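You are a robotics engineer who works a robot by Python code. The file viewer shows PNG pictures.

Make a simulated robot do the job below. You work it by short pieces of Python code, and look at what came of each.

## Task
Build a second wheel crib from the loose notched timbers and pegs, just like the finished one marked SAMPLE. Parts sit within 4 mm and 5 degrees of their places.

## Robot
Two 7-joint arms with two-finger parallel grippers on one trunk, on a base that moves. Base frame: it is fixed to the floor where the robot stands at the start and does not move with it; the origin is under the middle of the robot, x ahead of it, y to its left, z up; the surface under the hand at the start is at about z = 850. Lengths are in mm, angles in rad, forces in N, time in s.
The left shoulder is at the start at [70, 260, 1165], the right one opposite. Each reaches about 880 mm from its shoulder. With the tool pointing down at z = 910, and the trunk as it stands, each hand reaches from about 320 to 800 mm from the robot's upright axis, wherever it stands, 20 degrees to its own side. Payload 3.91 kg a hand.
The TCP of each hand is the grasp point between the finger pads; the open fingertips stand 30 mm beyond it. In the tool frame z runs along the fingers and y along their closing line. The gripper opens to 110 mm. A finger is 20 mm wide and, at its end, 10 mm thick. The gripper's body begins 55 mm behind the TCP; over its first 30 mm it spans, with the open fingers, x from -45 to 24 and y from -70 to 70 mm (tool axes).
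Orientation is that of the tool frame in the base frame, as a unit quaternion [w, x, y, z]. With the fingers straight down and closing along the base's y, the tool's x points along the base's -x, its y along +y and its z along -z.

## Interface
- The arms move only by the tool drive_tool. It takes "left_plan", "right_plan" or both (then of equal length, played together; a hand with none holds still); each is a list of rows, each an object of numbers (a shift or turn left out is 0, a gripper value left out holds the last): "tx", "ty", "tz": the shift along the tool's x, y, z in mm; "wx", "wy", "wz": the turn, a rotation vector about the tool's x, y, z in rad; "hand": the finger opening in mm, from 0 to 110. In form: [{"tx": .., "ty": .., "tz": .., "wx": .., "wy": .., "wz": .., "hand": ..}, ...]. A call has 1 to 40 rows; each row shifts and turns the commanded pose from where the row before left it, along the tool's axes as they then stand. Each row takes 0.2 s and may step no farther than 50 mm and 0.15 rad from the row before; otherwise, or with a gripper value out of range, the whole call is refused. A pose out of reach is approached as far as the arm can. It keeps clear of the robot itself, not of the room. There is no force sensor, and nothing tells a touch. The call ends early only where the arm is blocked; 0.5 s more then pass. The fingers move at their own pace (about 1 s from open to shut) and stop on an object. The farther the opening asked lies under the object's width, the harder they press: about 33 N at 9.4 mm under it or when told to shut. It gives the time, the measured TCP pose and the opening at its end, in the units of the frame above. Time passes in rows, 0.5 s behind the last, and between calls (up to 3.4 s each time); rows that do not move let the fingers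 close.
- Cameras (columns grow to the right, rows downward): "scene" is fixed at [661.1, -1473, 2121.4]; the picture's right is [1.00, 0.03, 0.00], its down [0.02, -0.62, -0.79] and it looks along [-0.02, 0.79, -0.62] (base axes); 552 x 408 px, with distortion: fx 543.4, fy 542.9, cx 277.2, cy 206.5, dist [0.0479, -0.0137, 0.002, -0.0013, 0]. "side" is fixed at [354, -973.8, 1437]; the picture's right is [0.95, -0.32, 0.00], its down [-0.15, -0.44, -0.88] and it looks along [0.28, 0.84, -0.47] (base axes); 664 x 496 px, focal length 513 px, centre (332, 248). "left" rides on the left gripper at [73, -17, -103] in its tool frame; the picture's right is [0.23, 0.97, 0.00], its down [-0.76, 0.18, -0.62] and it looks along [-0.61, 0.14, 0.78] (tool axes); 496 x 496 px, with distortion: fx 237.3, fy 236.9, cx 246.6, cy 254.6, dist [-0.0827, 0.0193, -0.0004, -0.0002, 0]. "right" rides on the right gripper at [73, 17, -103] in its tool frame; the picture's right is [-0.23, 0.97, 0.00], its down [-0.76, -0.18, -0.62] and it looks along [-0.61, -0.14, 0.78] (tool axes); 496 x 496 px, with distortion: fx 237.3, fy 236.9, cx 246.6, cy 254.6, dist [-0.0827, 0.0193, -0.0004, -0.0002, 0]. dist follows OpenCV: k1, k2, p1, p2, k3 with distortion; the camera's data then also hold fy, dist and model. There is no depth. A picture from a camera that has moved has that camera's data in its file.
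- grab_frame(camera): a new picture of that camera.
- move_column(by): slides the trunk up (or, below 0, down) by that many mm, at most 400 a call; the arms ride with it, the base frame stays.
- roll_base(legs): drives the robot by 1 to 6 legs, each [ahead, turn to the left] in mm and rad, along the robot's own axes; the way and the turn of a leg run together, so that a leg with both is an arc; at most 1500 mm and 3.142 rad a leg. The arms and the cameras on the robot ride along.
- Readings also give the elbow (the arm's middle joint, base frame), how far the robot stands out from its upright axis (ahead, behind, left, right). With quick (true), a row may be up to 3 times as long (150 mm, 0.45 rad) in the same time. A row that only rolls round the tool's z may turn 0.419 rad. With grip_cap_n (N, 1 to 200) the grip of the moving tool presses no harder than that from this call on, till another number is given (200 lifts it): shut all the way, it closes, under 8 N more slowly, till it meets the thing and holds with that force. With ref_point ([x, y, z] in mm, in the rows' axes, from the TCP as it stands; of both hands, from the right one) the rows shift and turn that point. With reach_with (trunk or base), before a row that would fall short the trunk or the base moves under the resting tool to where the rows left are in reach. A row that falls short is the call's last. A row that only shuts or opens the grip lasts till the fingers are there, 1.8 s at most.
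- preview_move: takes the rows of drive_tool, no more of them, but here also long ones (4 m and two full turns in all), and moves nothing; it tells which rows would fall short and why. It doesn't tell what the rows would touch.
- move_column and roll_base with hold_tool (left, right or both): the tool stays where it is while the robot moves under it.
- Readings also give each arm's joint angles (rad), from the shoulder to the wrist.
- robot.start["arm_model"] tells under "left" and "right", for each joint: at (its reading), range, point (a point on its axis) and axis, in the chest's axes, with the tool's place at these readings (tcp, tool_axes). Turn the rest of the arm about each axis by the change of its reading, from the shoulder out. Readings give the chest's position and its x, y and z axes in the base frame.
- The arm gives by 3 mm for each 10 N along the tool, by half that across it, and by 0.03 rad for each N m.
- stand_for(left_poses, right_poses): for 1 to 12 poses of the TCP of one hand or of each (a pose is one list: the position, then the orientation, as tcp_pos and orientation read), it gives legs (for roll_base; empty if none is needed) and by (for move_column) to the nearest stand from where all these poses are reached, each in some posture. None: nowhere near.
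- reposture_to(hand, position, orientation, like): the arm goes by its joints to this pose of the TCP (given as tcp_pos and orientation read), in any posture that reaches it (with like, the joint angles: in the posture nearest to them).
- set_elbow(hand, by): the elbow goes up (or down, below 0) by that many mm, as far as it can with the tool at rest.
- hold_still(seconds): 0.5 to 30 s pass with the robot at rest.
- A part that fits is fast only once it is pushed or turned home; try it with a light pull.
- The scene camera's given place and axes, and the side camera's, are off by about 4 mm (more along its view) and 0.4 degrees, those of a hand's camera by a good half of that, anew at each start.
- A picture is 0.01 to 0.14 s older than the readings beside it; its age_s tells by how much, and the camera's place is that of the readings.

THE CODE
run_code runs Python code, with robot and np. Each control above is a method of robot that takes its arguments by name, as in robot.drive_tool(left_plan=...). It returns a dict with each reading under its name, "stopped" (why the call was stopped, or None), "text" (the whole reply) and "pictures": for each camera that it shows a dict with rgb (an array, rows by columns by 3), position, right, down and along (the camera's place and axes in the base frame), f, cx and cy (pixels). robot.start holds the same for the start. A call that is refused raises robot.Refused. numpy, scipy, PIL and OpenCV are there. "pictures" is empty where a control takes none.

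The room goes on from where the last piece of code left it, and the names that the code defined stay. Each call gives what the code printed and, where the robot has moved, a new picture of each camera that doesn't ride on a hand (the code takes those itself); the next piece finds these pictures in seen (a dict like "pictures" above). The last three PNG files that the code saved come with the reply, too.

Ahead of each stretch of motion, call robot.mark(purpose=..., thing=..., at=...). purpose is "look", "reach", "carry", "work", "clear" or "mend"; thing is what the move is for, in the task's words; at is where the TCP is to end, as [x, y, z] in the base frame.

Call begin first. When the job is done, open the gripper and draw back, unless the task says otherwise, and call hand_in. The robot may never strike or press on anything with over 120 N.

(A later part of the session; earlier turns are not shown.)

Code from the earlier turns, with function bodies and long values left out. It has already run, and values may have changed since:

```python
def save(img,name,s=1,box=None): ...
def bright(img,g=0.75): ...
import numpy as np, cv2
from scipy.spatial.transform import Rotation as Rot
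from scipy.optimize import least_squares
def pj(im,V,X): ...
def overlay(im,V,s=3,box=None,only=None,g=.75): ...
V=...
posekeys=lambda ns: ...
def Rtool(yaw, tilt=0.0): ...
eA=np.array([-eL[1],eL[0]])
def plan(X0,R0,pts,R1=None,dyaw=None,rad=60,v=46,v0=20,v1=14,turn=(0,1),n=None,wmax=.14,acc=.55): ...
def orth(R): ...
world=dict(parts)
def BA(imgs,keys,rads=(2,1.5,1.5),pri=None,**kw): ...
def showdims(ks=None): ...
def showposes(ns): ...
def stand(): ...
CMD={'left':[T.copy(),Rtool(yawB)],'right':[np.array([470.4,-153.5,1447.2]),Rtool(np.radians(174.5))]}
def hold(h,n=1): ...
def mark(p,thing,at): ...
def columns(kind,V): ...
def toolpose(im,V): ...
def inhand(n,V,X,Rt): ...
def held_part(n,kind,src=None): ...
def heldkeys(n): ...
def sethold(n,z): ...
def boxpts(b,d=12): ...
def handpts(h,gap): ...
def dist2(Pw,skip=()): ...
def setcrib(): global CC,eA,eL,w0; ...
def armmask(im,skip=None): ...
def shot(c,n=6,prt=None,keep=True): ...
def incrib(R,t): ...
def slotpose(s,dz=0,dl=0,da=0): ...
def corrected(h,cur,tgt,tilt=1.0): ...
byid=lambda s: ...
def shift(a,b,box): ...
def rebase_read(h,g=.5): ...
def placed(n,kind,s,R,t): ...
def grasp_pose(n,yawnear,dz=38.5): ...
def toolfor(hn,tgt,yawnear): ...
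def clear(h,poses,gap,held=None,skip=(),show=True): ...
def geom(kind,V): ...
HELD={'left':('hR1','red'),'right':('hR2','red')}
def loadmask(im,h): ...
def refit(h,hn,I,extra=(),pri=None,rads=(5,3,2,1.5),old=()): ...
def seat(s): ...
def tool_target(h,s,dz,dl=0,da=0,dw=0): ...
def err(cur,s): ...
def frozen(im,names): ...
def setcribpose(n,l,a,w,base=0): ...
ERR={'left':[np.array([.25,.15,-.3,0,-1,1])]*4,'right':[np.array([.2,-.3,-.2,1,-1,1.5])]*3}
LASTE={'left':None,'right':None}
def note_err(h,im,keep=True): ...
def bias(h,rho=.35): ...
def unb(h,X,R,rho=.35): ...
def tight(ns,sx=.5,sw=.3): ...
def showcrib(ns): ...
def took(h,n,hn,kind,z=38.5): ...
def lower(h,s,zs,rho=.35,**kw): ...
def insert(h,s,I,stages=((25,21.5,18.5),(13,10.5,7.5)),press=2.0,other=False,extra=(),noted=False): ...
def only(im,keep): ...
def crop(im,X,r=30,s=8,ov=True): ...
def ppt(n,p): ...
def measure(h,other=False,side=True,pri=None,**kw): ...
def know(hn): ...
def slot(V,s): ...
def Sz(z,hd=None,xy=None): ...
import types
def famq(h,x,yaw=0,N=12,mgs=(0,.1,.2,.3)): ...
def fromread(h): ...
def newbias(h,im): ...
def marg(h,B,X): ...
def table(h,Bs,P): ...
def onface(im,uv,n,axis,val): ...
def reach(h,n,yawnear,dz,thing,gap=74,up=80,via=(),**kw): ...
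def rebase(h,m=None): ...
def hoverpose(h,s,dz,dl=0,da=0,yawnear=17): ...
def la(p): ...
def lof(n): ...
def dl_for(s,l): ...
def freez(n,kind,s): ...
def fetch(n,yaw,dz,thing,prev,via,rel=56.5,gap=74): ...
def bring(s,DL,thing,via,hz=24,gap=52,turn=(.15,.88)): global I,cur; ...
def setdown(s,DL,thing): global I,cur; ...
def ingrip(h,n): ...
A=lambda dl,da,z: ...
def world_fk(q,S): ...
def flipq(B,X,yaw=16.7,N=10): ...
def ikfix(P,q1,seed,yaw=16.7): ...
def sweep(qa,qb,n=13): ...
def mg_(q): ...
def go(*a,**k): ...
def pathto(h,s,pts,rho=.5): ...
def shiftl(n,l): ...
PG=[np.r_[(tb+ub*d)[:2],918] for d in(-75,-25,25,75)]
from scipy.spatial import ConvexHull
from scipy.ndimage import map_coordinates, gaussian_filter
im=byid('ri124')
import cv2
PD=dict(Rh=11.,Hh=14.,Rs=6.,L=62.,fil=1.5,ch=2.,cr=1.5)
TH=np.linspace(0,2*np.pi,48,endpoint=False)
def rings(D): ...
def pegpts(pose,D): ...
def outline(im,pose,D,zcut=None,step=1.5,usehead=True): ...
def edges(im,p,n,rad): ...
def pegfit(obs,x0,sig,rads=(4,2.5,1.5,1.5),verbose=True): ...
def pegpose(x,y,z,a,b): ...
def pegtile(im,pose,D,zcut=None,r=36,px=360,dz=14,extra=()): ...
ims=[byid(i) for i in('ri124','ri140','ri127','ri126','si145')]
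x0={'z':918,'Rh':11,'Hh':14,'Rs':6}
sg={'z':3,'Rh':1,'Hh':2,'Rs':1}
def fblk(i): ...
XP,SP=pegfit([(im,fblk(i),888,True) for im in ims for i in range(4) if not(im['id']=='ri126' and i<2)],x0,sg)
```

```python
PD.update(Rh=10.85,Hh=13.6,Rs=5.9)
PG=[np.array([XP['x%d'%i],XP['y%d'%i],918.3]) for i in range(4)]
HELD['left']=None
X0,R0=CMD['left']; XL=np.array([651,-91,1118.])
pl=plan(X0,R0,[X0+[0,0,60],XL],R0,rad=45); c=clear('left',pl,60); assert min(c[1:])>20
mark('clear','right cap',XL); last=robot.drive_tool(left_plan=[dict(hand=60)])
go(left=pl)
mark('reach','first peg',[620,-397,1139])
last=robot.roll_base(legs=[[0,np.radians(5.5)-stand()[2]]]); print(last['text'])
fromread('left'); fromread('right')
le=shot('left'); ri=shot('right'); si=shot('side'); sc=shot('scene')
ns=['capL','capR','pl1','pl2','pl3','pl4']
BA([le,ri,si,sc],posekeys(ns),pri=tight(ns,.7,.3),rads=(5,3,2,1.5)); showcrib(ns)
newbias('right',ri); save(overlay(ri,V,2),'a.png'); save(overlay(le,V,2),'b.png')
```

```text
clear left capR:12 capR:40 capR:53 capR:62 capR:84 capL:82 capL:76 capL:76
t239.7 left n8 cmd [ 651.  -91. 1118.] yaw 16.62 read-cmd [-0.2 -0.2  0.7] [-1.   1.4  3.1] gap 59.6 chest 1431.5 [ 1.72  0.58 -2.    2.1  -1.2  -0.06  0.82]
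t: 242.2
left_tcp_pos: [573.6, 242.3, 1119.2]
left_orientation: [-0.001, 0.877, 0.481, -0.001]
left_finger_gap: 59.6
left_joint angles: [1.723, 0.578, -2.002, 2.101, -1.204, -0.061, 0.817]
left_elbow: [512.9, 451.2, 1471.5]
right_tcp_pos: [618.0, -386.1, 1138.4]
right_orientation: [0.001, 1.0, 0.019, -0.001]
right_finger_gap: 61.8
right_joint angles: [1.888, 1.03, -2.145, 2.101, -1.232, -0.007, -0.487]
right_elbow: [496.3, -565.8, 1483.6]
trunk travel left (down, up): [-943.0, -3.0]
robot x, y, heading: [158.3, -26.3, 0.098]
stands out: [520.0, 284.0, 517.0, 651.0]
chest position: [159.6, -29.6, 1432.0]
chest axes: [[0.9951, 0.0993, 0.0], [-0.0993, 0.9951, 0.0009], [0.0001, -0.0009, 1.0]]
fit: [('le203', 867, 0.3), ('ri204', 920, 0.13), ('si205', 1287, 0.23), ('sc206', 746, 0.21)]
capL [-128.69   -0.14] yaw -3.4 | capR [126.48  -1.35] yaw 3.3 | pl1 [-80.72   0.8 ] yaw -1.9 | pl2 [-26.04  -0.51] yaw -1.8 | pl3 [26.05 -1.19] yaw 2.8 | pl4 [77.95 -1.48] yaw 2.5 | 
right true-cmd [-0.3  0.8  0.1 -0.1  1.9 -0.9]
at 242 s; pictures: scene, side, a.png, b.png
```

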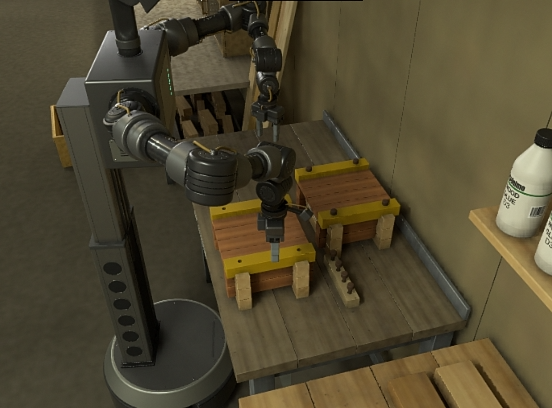

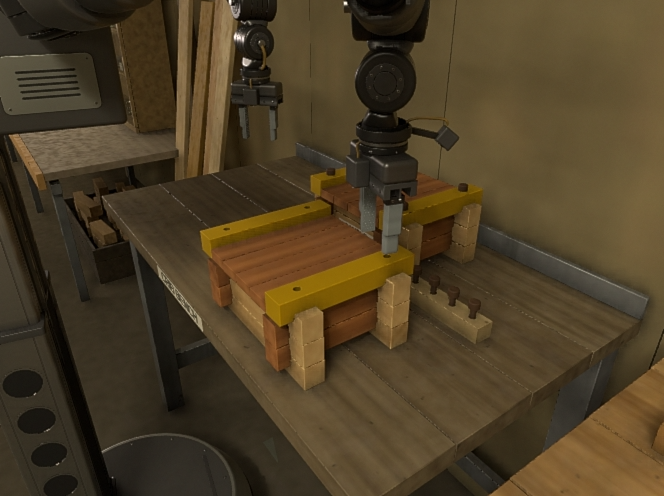

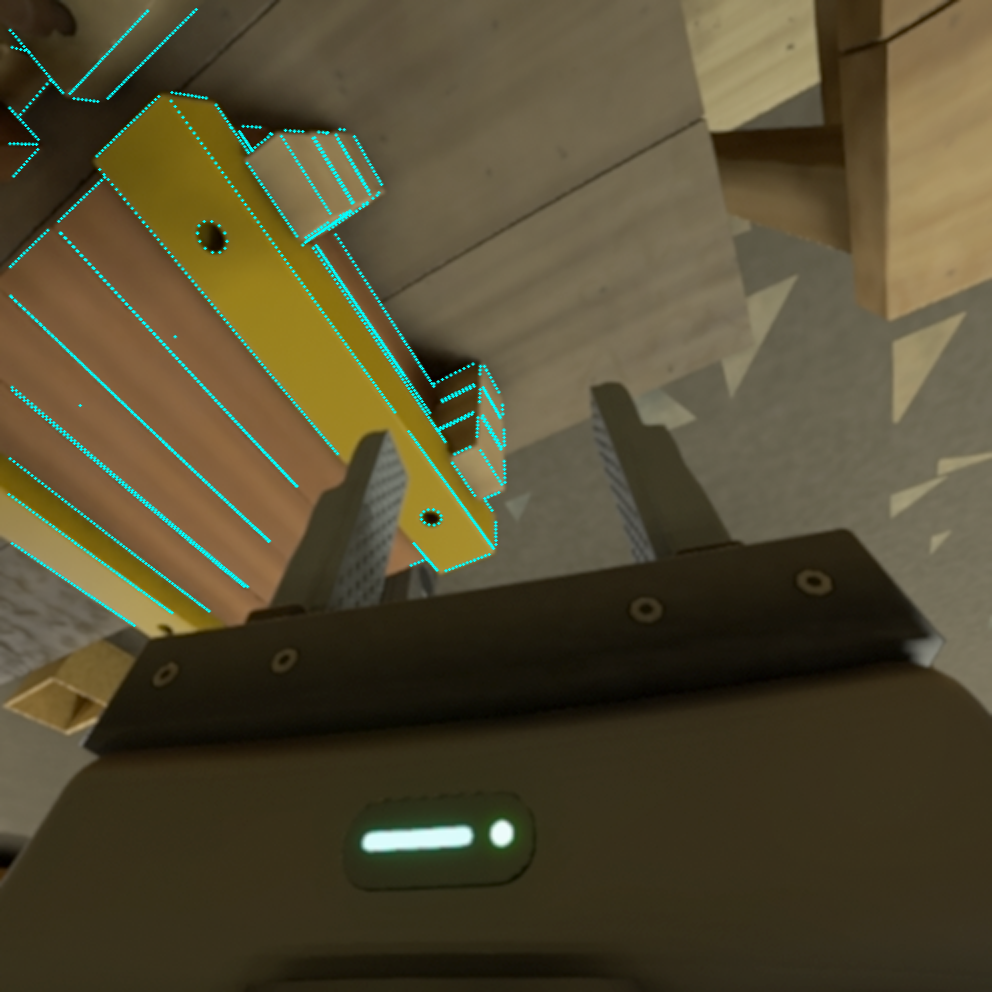

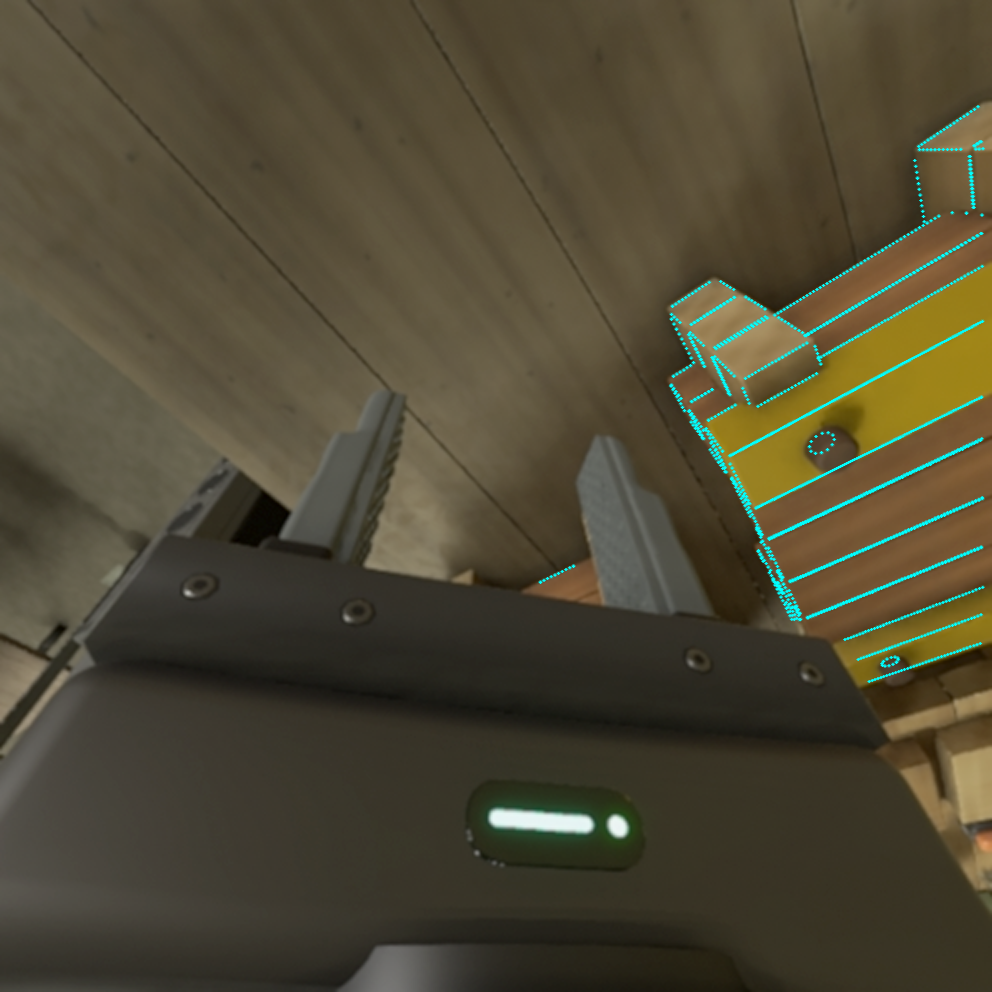

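```python
ERR['right'][:]=[ERR['right'][-1]*.7]; LASTE['right']=None
RP=Rtool(np.radians(16.7))
def pegreach(i,thing,via,R=RP,gap=38,dz=19.,hl=2,first=None):
    X0,R0=CMD['right']; Xg,Rg=unb('right',PG[i]+[0,0,dz],R,0)
    ps=plan(X0,R0,via+[Xg+[-3,0,60],Xg],Rg,rad=45,v1=12)
    c=clear('right',ps,gap); t_=go(right=ps,preview=True); assert 'every row' in t_,t_
    if first: first()
    mark('reach',thing,Xg); go(right=ps,hr={hl:gap})
    return pegsee(i)
def pegsee(i):
    a=shot('right'); BA([a],[],rads=(4,3,2,1.5)); X,Rt=toolpose(a,V); print('true-cmd',note_err('right',a).round(1))
    o=Rt.T@(PG[i]-X); print('expected in tool',o)
    f=lambda Z,im:((np.eye(3),X+Rt@[Z['x'],Z['y'],Z['z']]),PD)
    Z,Sg=pegfit([(a,f,888,True)],dict(zip('xyz',o)),dict(x=1.5,y=1.5,z=.6)); print('seen in tool',{k:round(v,2) for k,v in Z.items()})
    save(pegtile(a,*f(Z,a),888,r=70,px=700),'a.png'); return a,Z
a,Z=pegreach(3,'first peg',[[770,-345,1075]])
```

```text
clear right capR:94 capR:80 capR:67 capR:53 capR:52 capR:65 pegs:28 pegs:2 pegs:0
t244.4 right n9 cmd [ 842.4 -322.   937.2] yaw 16.74 read-cmd [-0.3  1.5  1.8] [ 3.3  5.8 -3.2] gap 37.6 chest 1432.2 [ 1.29  0.22 -2.36  0.44 -0.85  0.57 -1.21]
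fit: [('ri207', 429, 0.26)]
true-cmd [-0.9  0.5  2.3  2.9  5.4 -2.8]
expected in tool [ 0.72  0.16 21.2 ]
pegfit [('ri207', 67, 0.21)]
seen in tool {'x': np.float64(0.52), 'y': np.float64(-0.2), 'z': np.float64(22.1)}
at 244 s; pictures: scene, side, a.png
```

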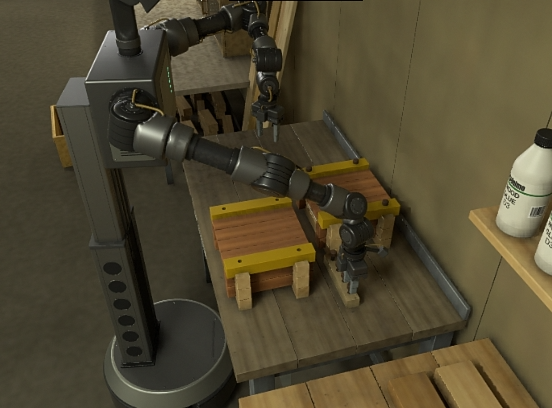

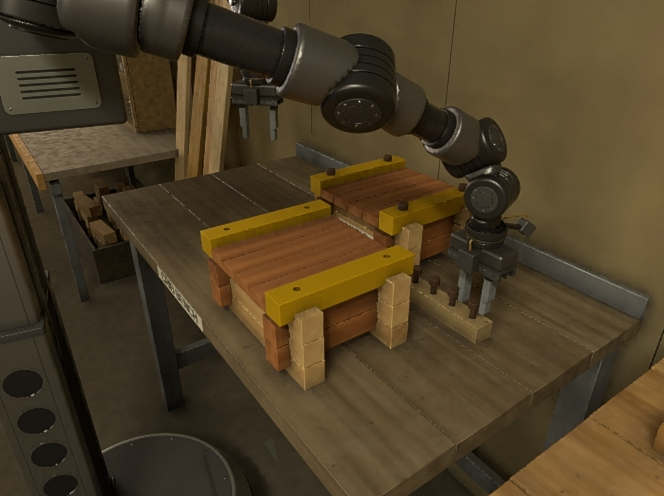

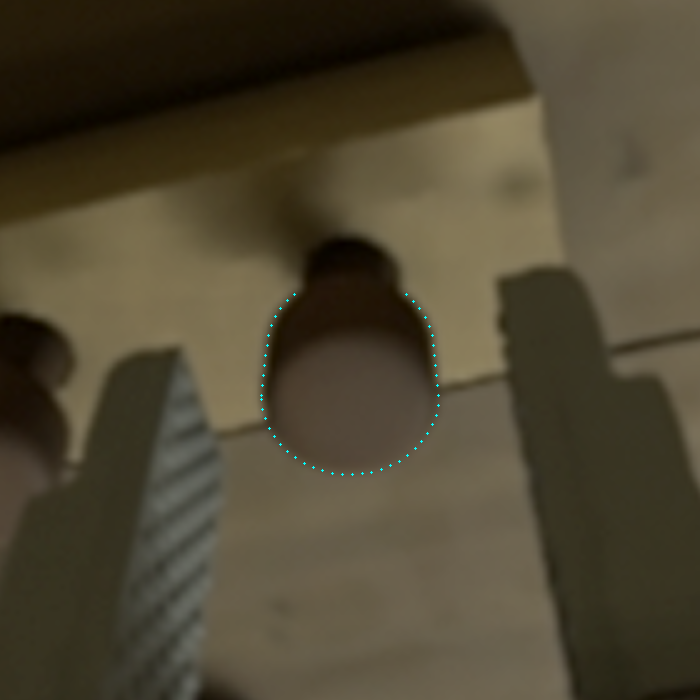

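```python
def hole(n,sg):
    R,t=world[n]['pose'](V,None); d=R[:,0]*np.sign(R[:2,0]@eA); return t+d*sg*V['b']+[0,0,V['Hc']]
def peggrip(Z,thing,want=19.):
    global last
    rows=[]; d=np.array([0,Z['y'] if abs(Z['y'])>1.0 else 0,Z['z']-want if abs(Z['z']-want)>1.2 else 0])
    if d.any(): rows.append(dict(ty=float(d[1]),tz=float(d[2]))); CMD['right'][0]=CMD['right'][0]+CMD['right'][1]@d
    last=robot.drive_tool(right_plan=rows+[dict(hand=0)]); print('gap',last['right_finger_gap'],d)
    return dict(x=Z['x'],y=0.,z=Z['z']-d[2],a=0.,b=0.)
Z['z']=21.7
PH=peggrip(Z,'first peg')
H_=hole('capR',1); print(H_)
X0,R0=CMD['right']; Xh=H_+[0,0,19+70+8]
ps=plan(X0,R0,[X0+[0,0,18],X0+[0,0,40],X0+[0,0,90],Xh+[55,-16,18],Xh],RP,rad=40,v0=12)
print(np.round([p[0] for p in ps])); c=clear('right',ps,22); t_=go(right=ps,preview=True); print(t_)
```

```text
gap 20.1 [0.  0.  2.7]
[ 685.26 -273.4  1012.23]
[[ 842. -322.  949.]
 [ 842. -322.  973.]
 [ 841. -321. 1011.]
 [ 820. -315. 1047.]
 [ 791. -306. 1076.]
 [ 762. -296. 1105.]
 [ 726. -285. 1119.]
 [ 700. -278. 1114.]
 [ 685. -273. 1109.]]
clear right pegs:0 pegs:23 pegs:61 capR:71 capR:53 capR:64 capR:76 capR:72 capR:67
every row is in reach
at 246 s; pictures: scene, side
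```

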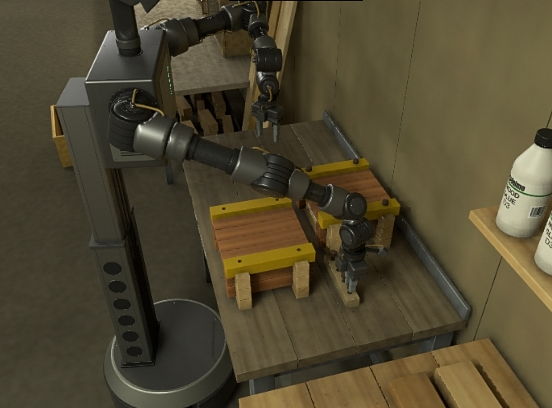

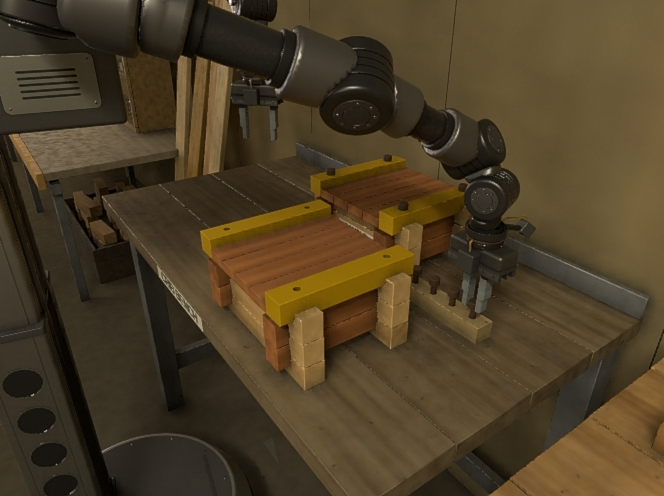

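```python
def pegcarry(Xh,via,thing,R1=None,turn=(0,1)):
    X0,R0=CMD['right']; R1=RP if R1 is None else R1
    ps=[(X0+[0,0,z],R0) for z in(8,22,42)]+plan(X0+[0,0,42],R0,[X0+[0,0,95]]+via+[Xh],R1,rad=40,v0=28,turn=turn)
    c=clear('right',ps,22); t_=go(right=ps,preview=True); assert 'every row' in t_,t_
    mark('carry',thing,Xh); go(right=ps)
pegcarry(Xh,[Xh+[55,-16,18]],'first peg')
a=shot('right',n=10); b=shot('side',n=12)
BA([a,b],posekeys(['capR','blk']),pri=tight(['capR','blk'],.7,.3),rads=(4,3,2,1.5)); showcrib(['capR']); showposes(['blk'])
X,Rt=toolpose(a,V); print(note_err('right',a).round(1))
def heldpose(Z,X,Rt): return Rt@Rot.from_rotvec([Z['a']*1e-3,Z['b']*1e-3,0]).as_matrix()@np.diag([1,-1,-1.]),X+Rt@[Z['x'],Z['y'],Z['z']]
save(pegtile(a,heldpose(PH,X,Rt),PD,r=60,px=900,dz=35),'a.png'); save(pegtile(b,heldpose(PH,X,Rt),PD,r=35,px=900,dz=35),'b.png')
```

```text
clear right pegs:0 pegs:6 pegs:26 pegs:60 capR:74 capR:55 capR:64 capR:77 capR:72 capR:67
t248.3 right n10 cmd [ 685.3 -273.4 1109.2] yaw 16.70 read-cmd [-1.3  1.3  0.3] [-2.3  1.7 -2.6] gap 20.1 chest 1432.1 [ 1.68  0.69 -1.98  1.85 -1.23 -0.   -0.62]
fit: [('ri208', 1085, 0.26), ('si209', 1446, 0.24)]
capR [126.15  -1.65] yaw 4.3 | 
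blk 820.0 -249.5 -73.05 | 
[-1.7  1.4 -0.  -1.6  1.2 -2.4]
at 248 s; pictures: scene, side, a.png, b.png
```

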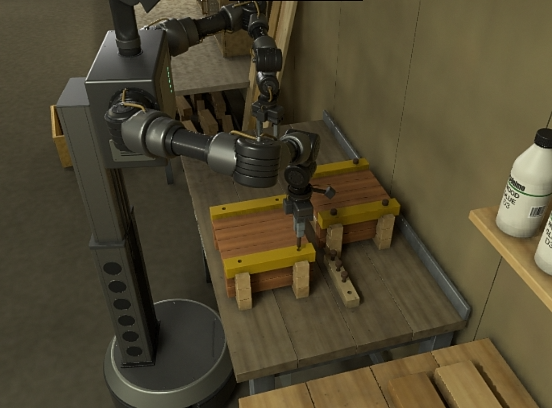

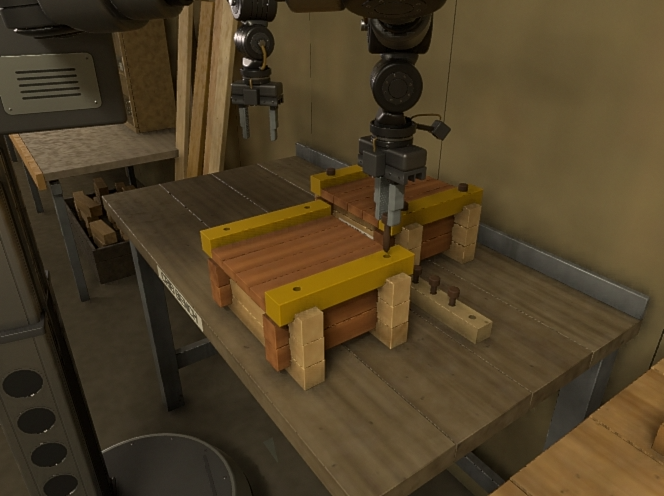

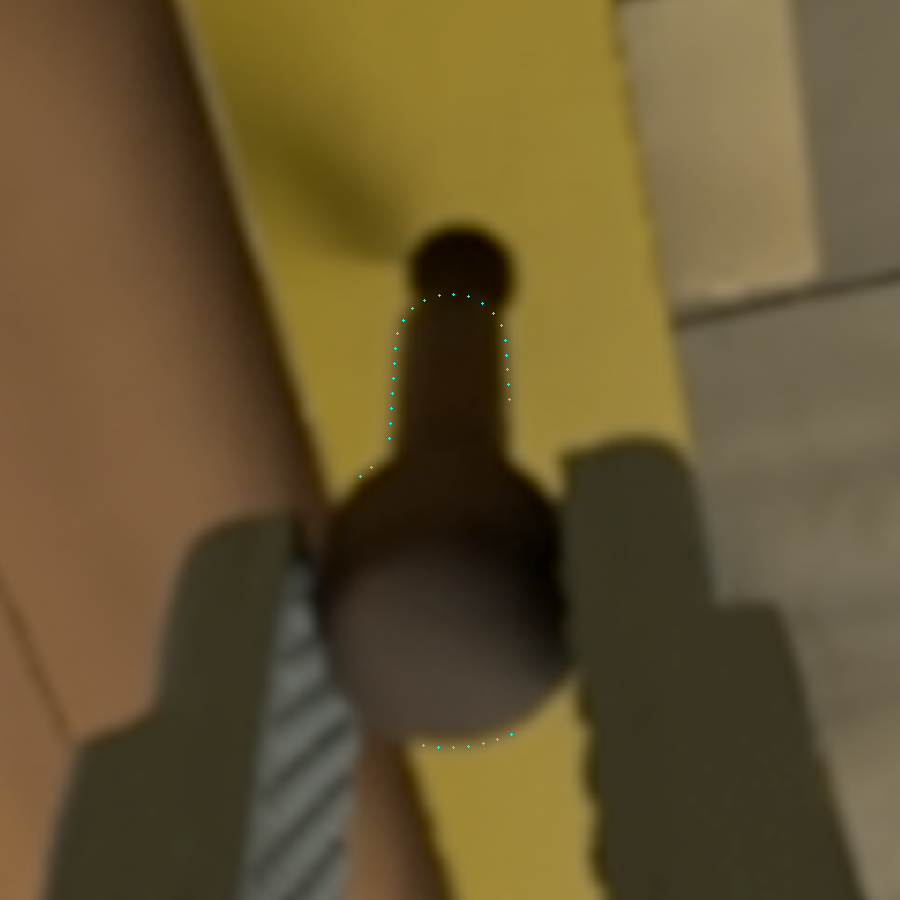

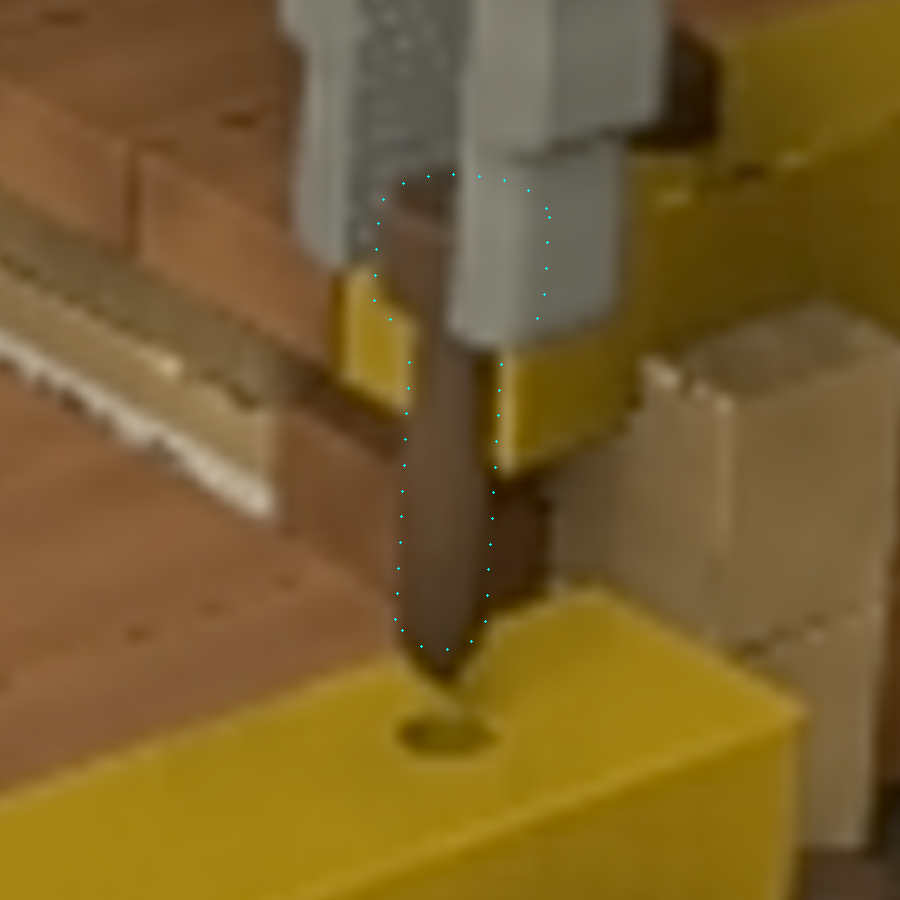

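```python
PD.update(L=68,ch=8,cr=4.3,Rs=5.6)
def pegmeasure(PH,show=True,shape=False,zc=None,ex=()):
    a=shot('right',n=10); b=shot('side',n=12)
    BA([a,b],posekeys(ex),pri=tight(ex,.5,.25),rads=(4,3,2,1.5)); X,Rt=toolpose(a,V); e=note_err('right',a)
    f=lambda Z,im:(heldpose(Z,X,Rt),dict(PD,**{k:Z[k] for k in('L','Rs') if k in Z}))
    x0=dict(PH); sg=dict(x=1.,y=.3,z=.7,a=8,b=20)
    if shape: x0.update(L=PD['L'],Rs=PD['Rs']); sg.update(L=2,Rs=.5)
    Z,Sg=pegfit([(a,f,zc,True),(b,f,zc,False)],x0,sg,rads=(2.5,2,1.5))
    R,t=heldpose(Z,X,Rt); D=f(Z,a)[1]
    print('true-cmd',e.round(1),{k:round(float(v),2) for k,v in Z.items()},'head top %.1f'%t[2],'tip',(t+R@[0,0,-D['L']]).round(1))
    if show: save(np.hstack([pegtile(a,(R,t),D,zc,r=55,px=650,dz=30),pegtile(b,(R,t),D,zc,r=32,px=650,dz=35)]),'a.png')
    return {k:Z[k] for k in PH},Z,(R,t),a,b
ERR['right'].pop()
PH,Z,pp_,a,b=pegmeasure(PH,shape=True); print(hole('capR',1))
```

```text
fit: [('ri210', 1084, 0.27), ('si211', 1444, 0.24)]
pegfit [('ri210', 42, 0.37), ('si211', 37, 0.37)]
true-cmd [-1.7  1.4 -0.  -1.6  1.2 -2.4] {'x': 0.26, 'y': 0.11, 'z': 19.78, 'a': -0.28, 'b': 3.23, 'L': 69.39, 'Rs': 5.71} head top 1089.4 tip [ 683.9 -272.2 1020.1]
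[ 684.84 -273.07 1012.23]
at 248 s; pictures: a.png
```

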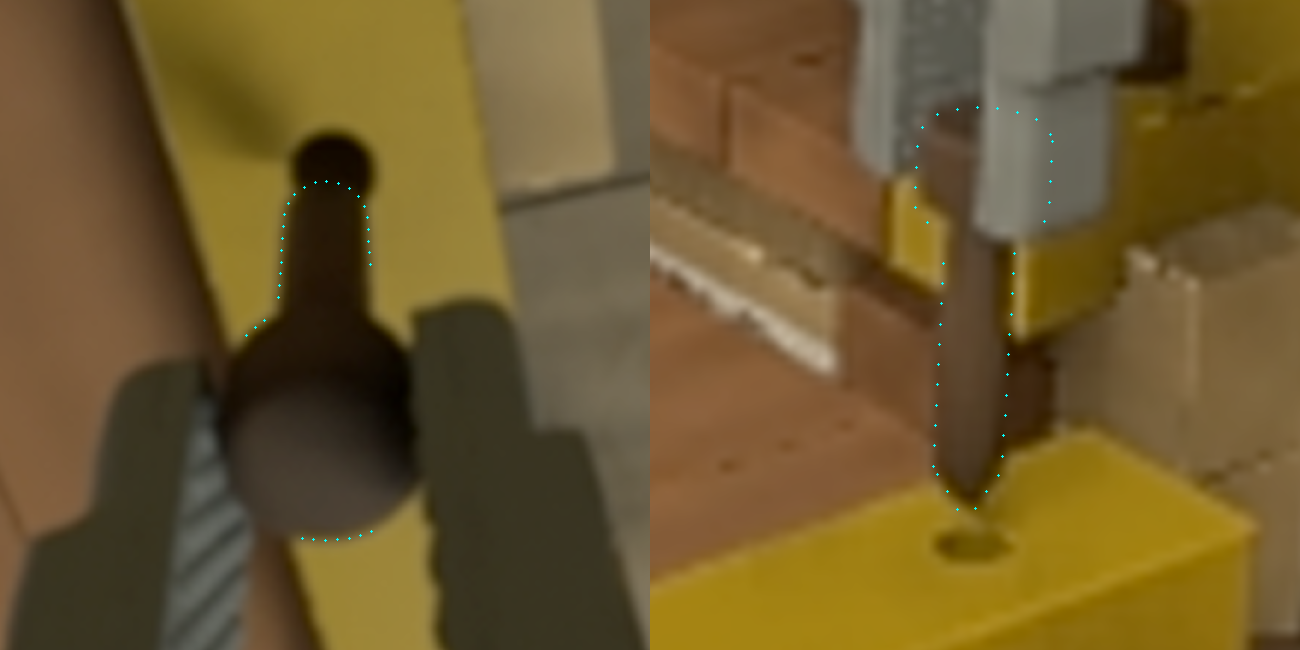

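```python
PD.update(L=69,Rs=5.7)
def pegtool(H_,PH,h,R=None):
    """tool pose that puts the head's underside h above the cap's top"""
    R=RP if R is None else R
    Rp,tp=heldpose(PH,np.zeros(3),R); mid=tp+Rp@[0,0,-35]
    return np.r_[H_[:2]-mid[:2],H_[2]+h+PD['Hh']-tp[2]],R
def pegdown(H_,PH,hs,R=None,rho=.5): go(right=[unb('right',*pegtool(H_,PH,h,R),rho) for h in hs])
H_=hole('capR',1); ERR['right'][:]=ERR['right'][-2:]
mark('work','first peg',pegtool(H_,PH,0)[0])
pegdown(H_,PH,(58,50,41,31,22,14,7,2,-1))
PH,Z,pp_,a,b=pegmeasure(PH,zc=1016); print('head underside above cap %.1f'%(pp_[1][2]-PD['Hh']-H_[2]))
```

```text
t250.4 right n9 cmd [ 686.  -274.2 1044. ] yaw 16.84 read-cmd [ 0.3  0.9 -0. ] [-2.5  1.9 -5.1] gap 20.1 chest 1432.6 [ 1.56  0.66 -2.03  1.75 -1.12 -0.08 -0.69]
fit: [('ri212', 921, 0.25), ('si213', 1257, 0.23)]
pegfit [('ri212', 10, 0.15)]
true-cmd [-0.5  1.2  0.9 -3.5  1.8 -5.4] {'x': 0.32, 'y': 0.06, 'z': 19.76, 'a': -0.06, 'b': 3.36} head top 1025.2 tip [ 686.  -273.2  956.2]
head underside above cap -0.7
at 250 s; pictures: scene, side, a.png
```

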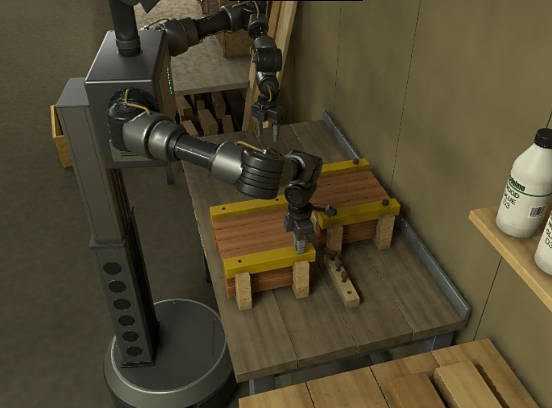

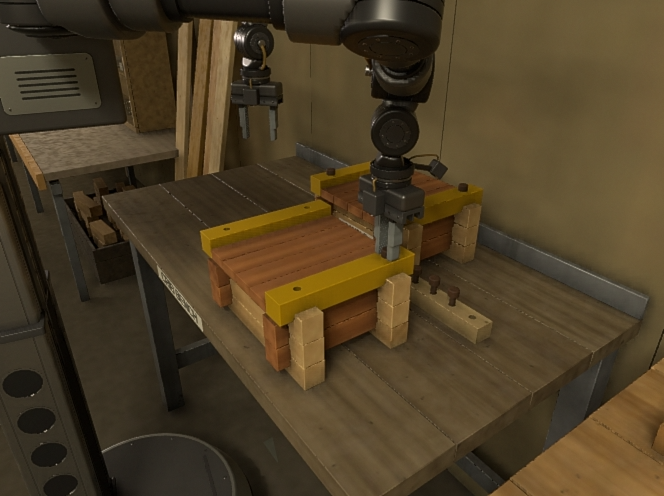

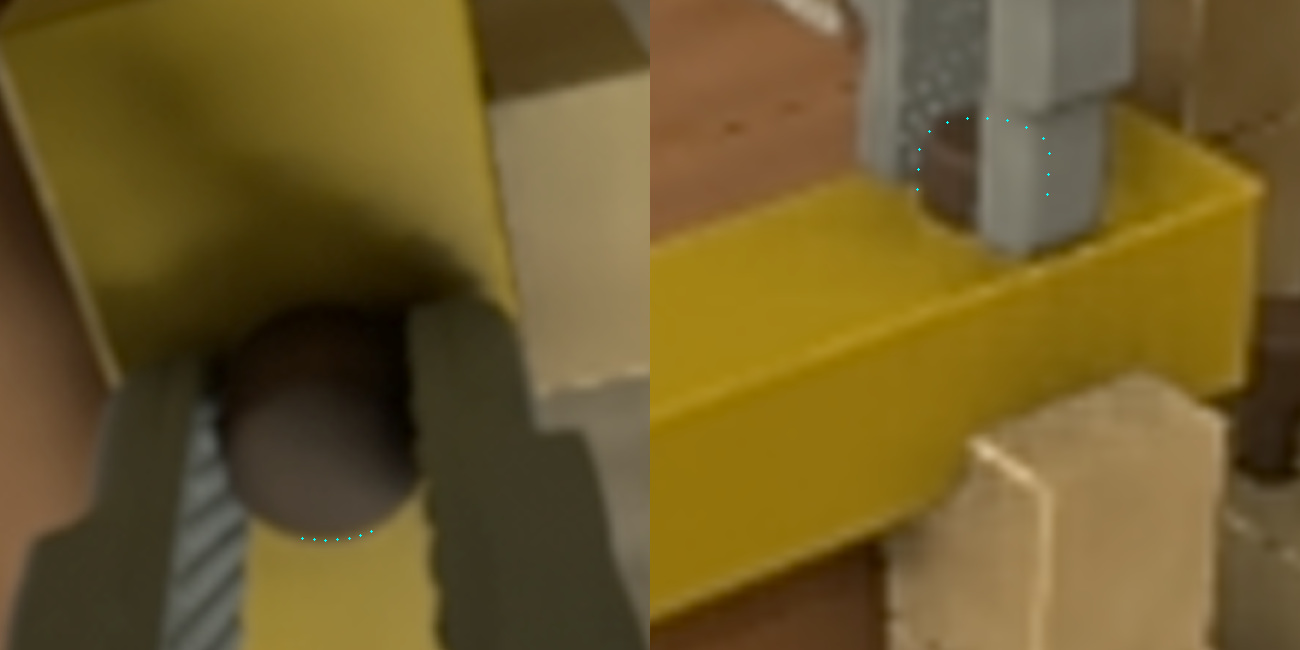

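```python
def rz(*dz):
    global last
    last=robot.drive_tool(right_plan=[dict(tz=float(d)) for d in dz]); CMD['right'][0]=CMD['right'][0]+CMD['right'][1]@[0,0,sum(dz)]
def look2(tag,n='capR',sg=1):
    a=shot('right',n=10); b=shot('side',n=14); BA([a,b],[],rads=(3,2,1.5),verbose=False); X,Rt=toolpose(a,V)
    print(tag,'cmd z %.1f true z %.1f read z %.1f gap %.1f'%(CMD['right'][0][2],X[2],last['right_tcp_pos'][2],last['right_finger_gap']))
    pz=(np.eye(3),hole(n,sg)+[0,0,PD['Hh']])
    return np.vstack([pegtile(a,pz,PD,5000,r=55,px=500,dz=8),pegtile(b,pz,PD,5000,r=32,px=500,dz=14)]),a,b
T0,a0,b0=look2('seated')
mark('work','first peg',CMD['right'][0])
rz(2.5,2.5,0); T1,a1,b1=look2('pressed')
rz(-5,-4.5); T2,a2,b2=look2('pulled')
save(np.hstack([T0,T1,T2]),'a.png')
```

```text
seated cmd z 1044.0 true z 1044.9 read z 1044.0 gap 20.1
pressed cmd z 1039.0 true z 1044.7 read z 1043.9 gap 20.1
pulled cmd z 1048.5 true z 1049.0 read z 1049.2 gap 20.1
at 252 s; pictures: scene, side, a.png
```

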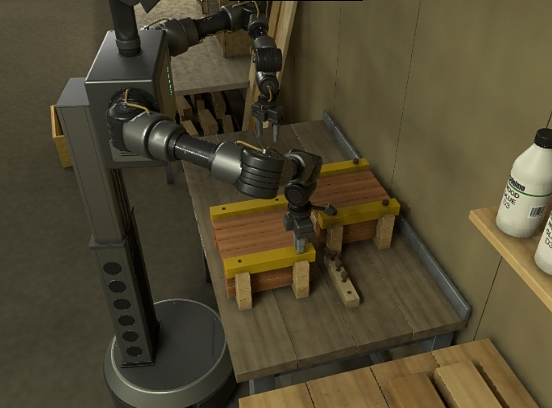

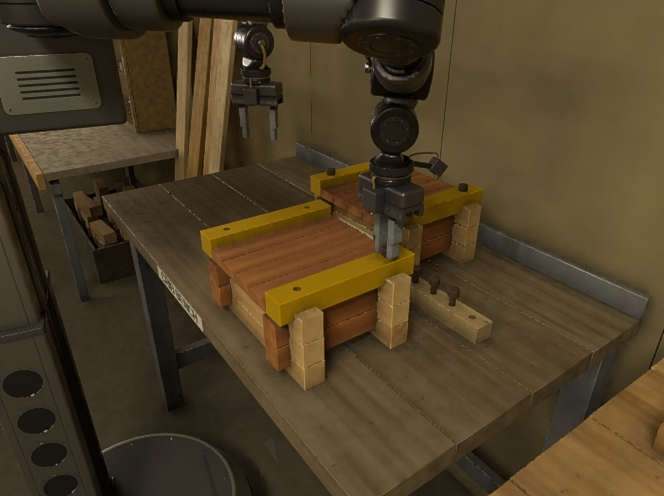

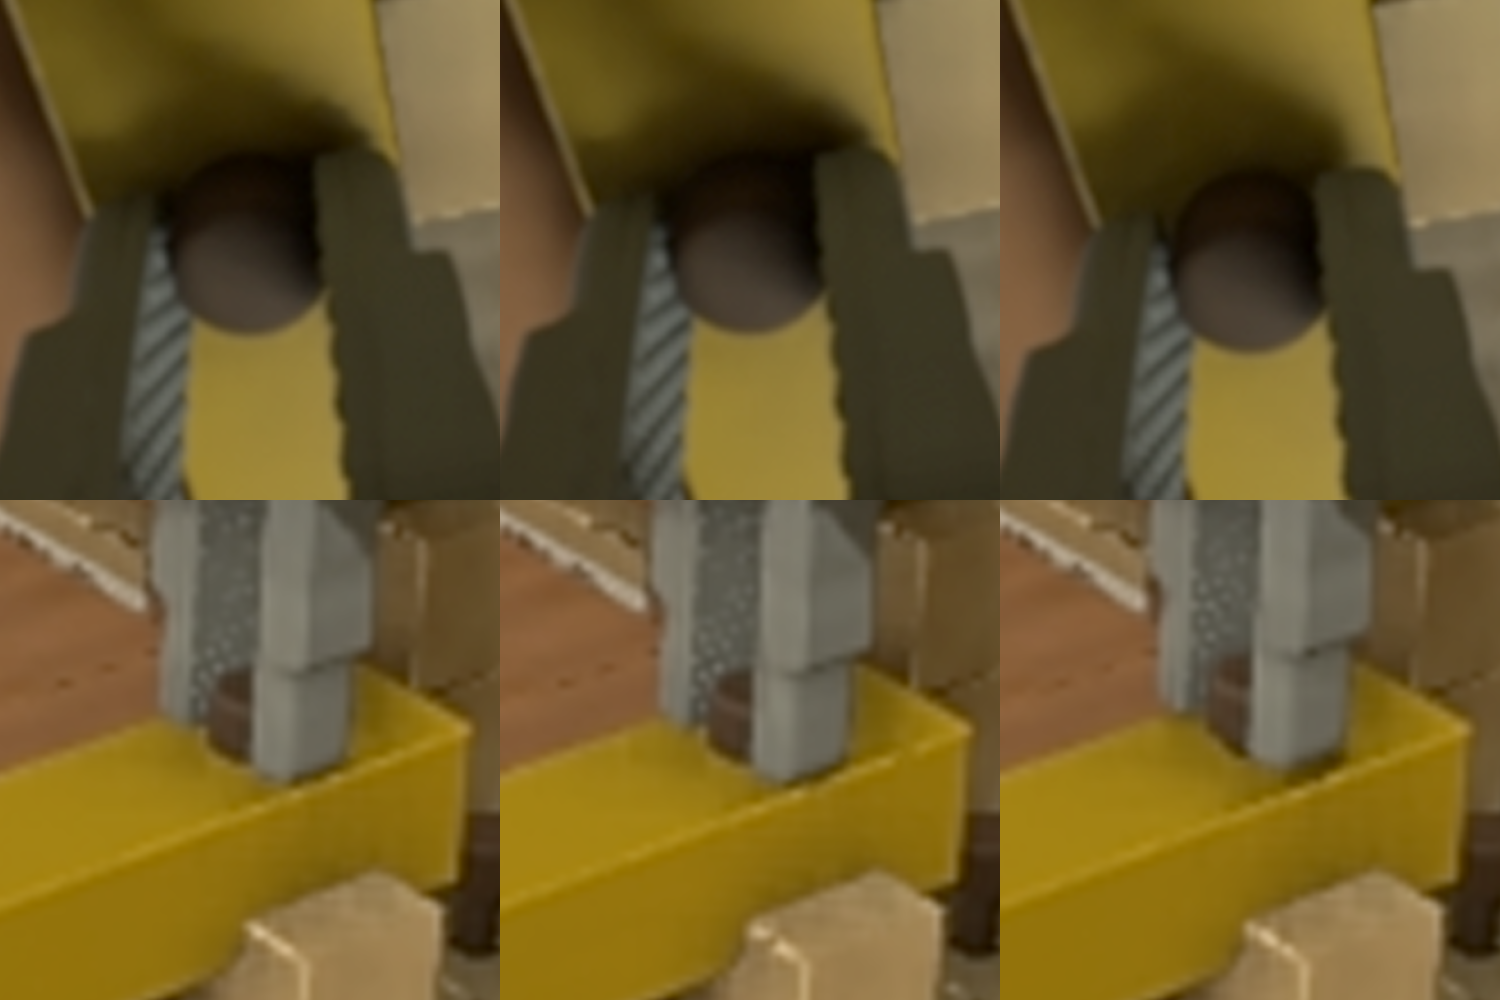

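```python
SH={(n,sg):hole(n,sg) for n in('Scap-1','Scap1') for sg in(-1,1)}
obs=[];x0={'Hh':13.6,'Rh':10.85};sg_={'Hh':3,'Rh':.3}; use=[]
for j,(k,Hs) in enumerate(SH.items()):
    x0.update({'x%d'%j:Hs[0],'y%d'%j:Hs[1]}); sg_.update({'x%d'%j:.7,'y%d'%j:.7})
x0['z']=1025.6; sg_['z']=3
def fs(j): return lambda X,im:(pegpose(X['x%d'%j],X['y%d'%j],X['z'],0,0),dict(PD,Hh=X['Hh'],Rh=X['Rh'],L=X['Hh']+.2,ch=.1,cr=.1))
for iid,js in(('le193',[2]),('le203',[0]),('si162',[0,1,2,3]),('si0',[0,1,2,3]),('ri127',[2]),('ri2',[0,2]),('sc163',[0,1,2,3])):
    for j in js: obs.append((byid(iid),fs(j),None,True)); use.append((iid,j))
XS,SS=pegfit(obs,x0,sg_,rads=(3,2,1.5)); print({k:(round(XS[k],2),round(SS[k],2)) for k in('z','Hh','Rh')},'cap top',SH[('Scap1',1)][2])
T=[pegtile(byid(i),*fs(j)(XS,None),r=30 if i[0] in'lr' else 14,px=300,dz=7) for i,j in use[:12]]
save(np.vstack([np.hstack(T[4*i:4*i+4]) for i in range(3)]),'a.png')
Hc_=hole('capR',1); print(Hc_)
save(np.hstack([pegtile(b1,pegpose(*Hc_[:2],Hc_[2]+13.6,0,0),dict(PD,L=13.8,ch=.1,cr=.1),r=16,px=600,dz=7),pegtile(byid('si162'),*fs(2)(XS,None),r=14,px=600,dz=7)]),'b.png')
```

```text
pegfit [('le193', 89, 0.23), ('le203', 54, 0.19), ('si162', 16, 0.35), ('si162', 14, 0.28), ('si162', 19, 0.34), ('si162', 18, 0.26), ('si0', 16, 0.34), ('si0', 14, 0.29), ('si0', 19, 0.34), ('si0', 18, 0.26), ('ri127', 56, 0.21), ('ri2', 23, 0.32), ('ri2', 18, 0.24), ('sc163', 8, 0.17), ('sc163', 8, 0.3), ('sc163', 11, 0.26), ('sc163', 11, 0.23)]
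{'z': (np.float64(1026.77), np.float64(0.14)), 'Hh': (np.float64(13.42), np.float64(0.17)), 'Rh': (np.float64(10.84), np.float64(0.05))} cap top 1011.9307187784741
[ 684.84 -273.07 1012.23]
at 252 s; pictures: a.png, b.png
```

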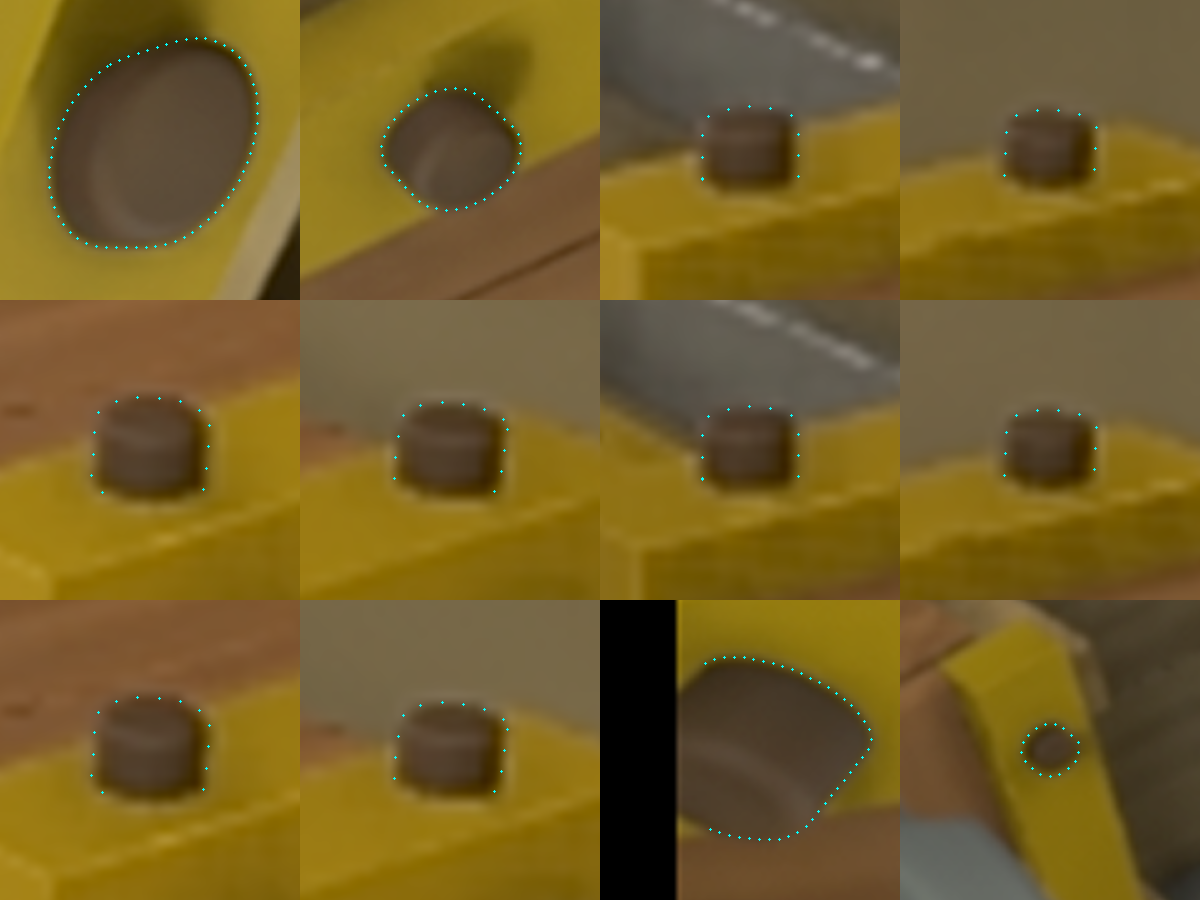

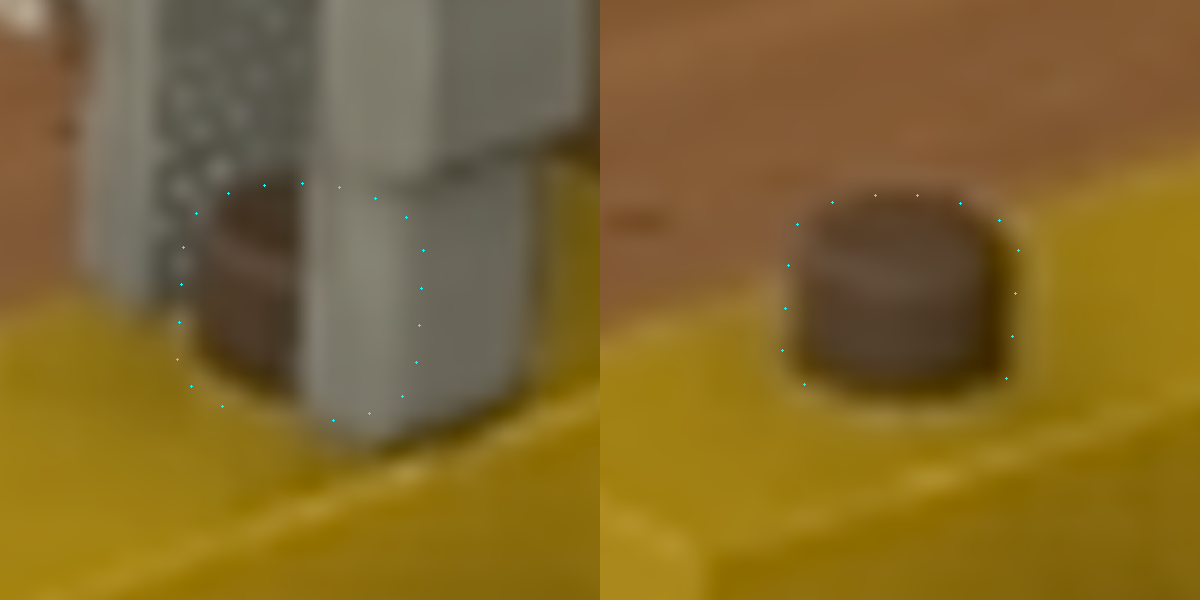

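```python
PD['Hh']=13.6
H_=hole('capR',1)
mark('work','first peg',pegtool(H_,PH,0)[0])
pegdown(H_,PH,(14,30,46,57,50,38,25,13,4,-2,-7,-12,-12,-12),rho=0)
T1,a1,b1=look2('pressed')
z=CMD['right'][0][2]; rz(-8,-(1047.6-z-8)); T2,a2,b2=look2('pulled')
save(np.hstack([T0,T1,T2]),'a.png')
```

```text
t255.3 right n14 cmd [ 685.5 -274.2 1032.5] yaw 16.90 read-cmd [-0.5  3.4 12.5] [ 0.1 -3.2  0.1] gap 20.2 chest 1432.1 [ 1.55  0.66 -2.02  1.74 -1.12 -0.09 -0.7 ]
pressed cmd z 1032.5 true z 1043.7 read z 1045.0 gap 20.2
pulled cmd z 1047.6 true z 1048.9 read z 1049.1 gap 20.2
at 256 s; pictures: scene, side, a.png
```

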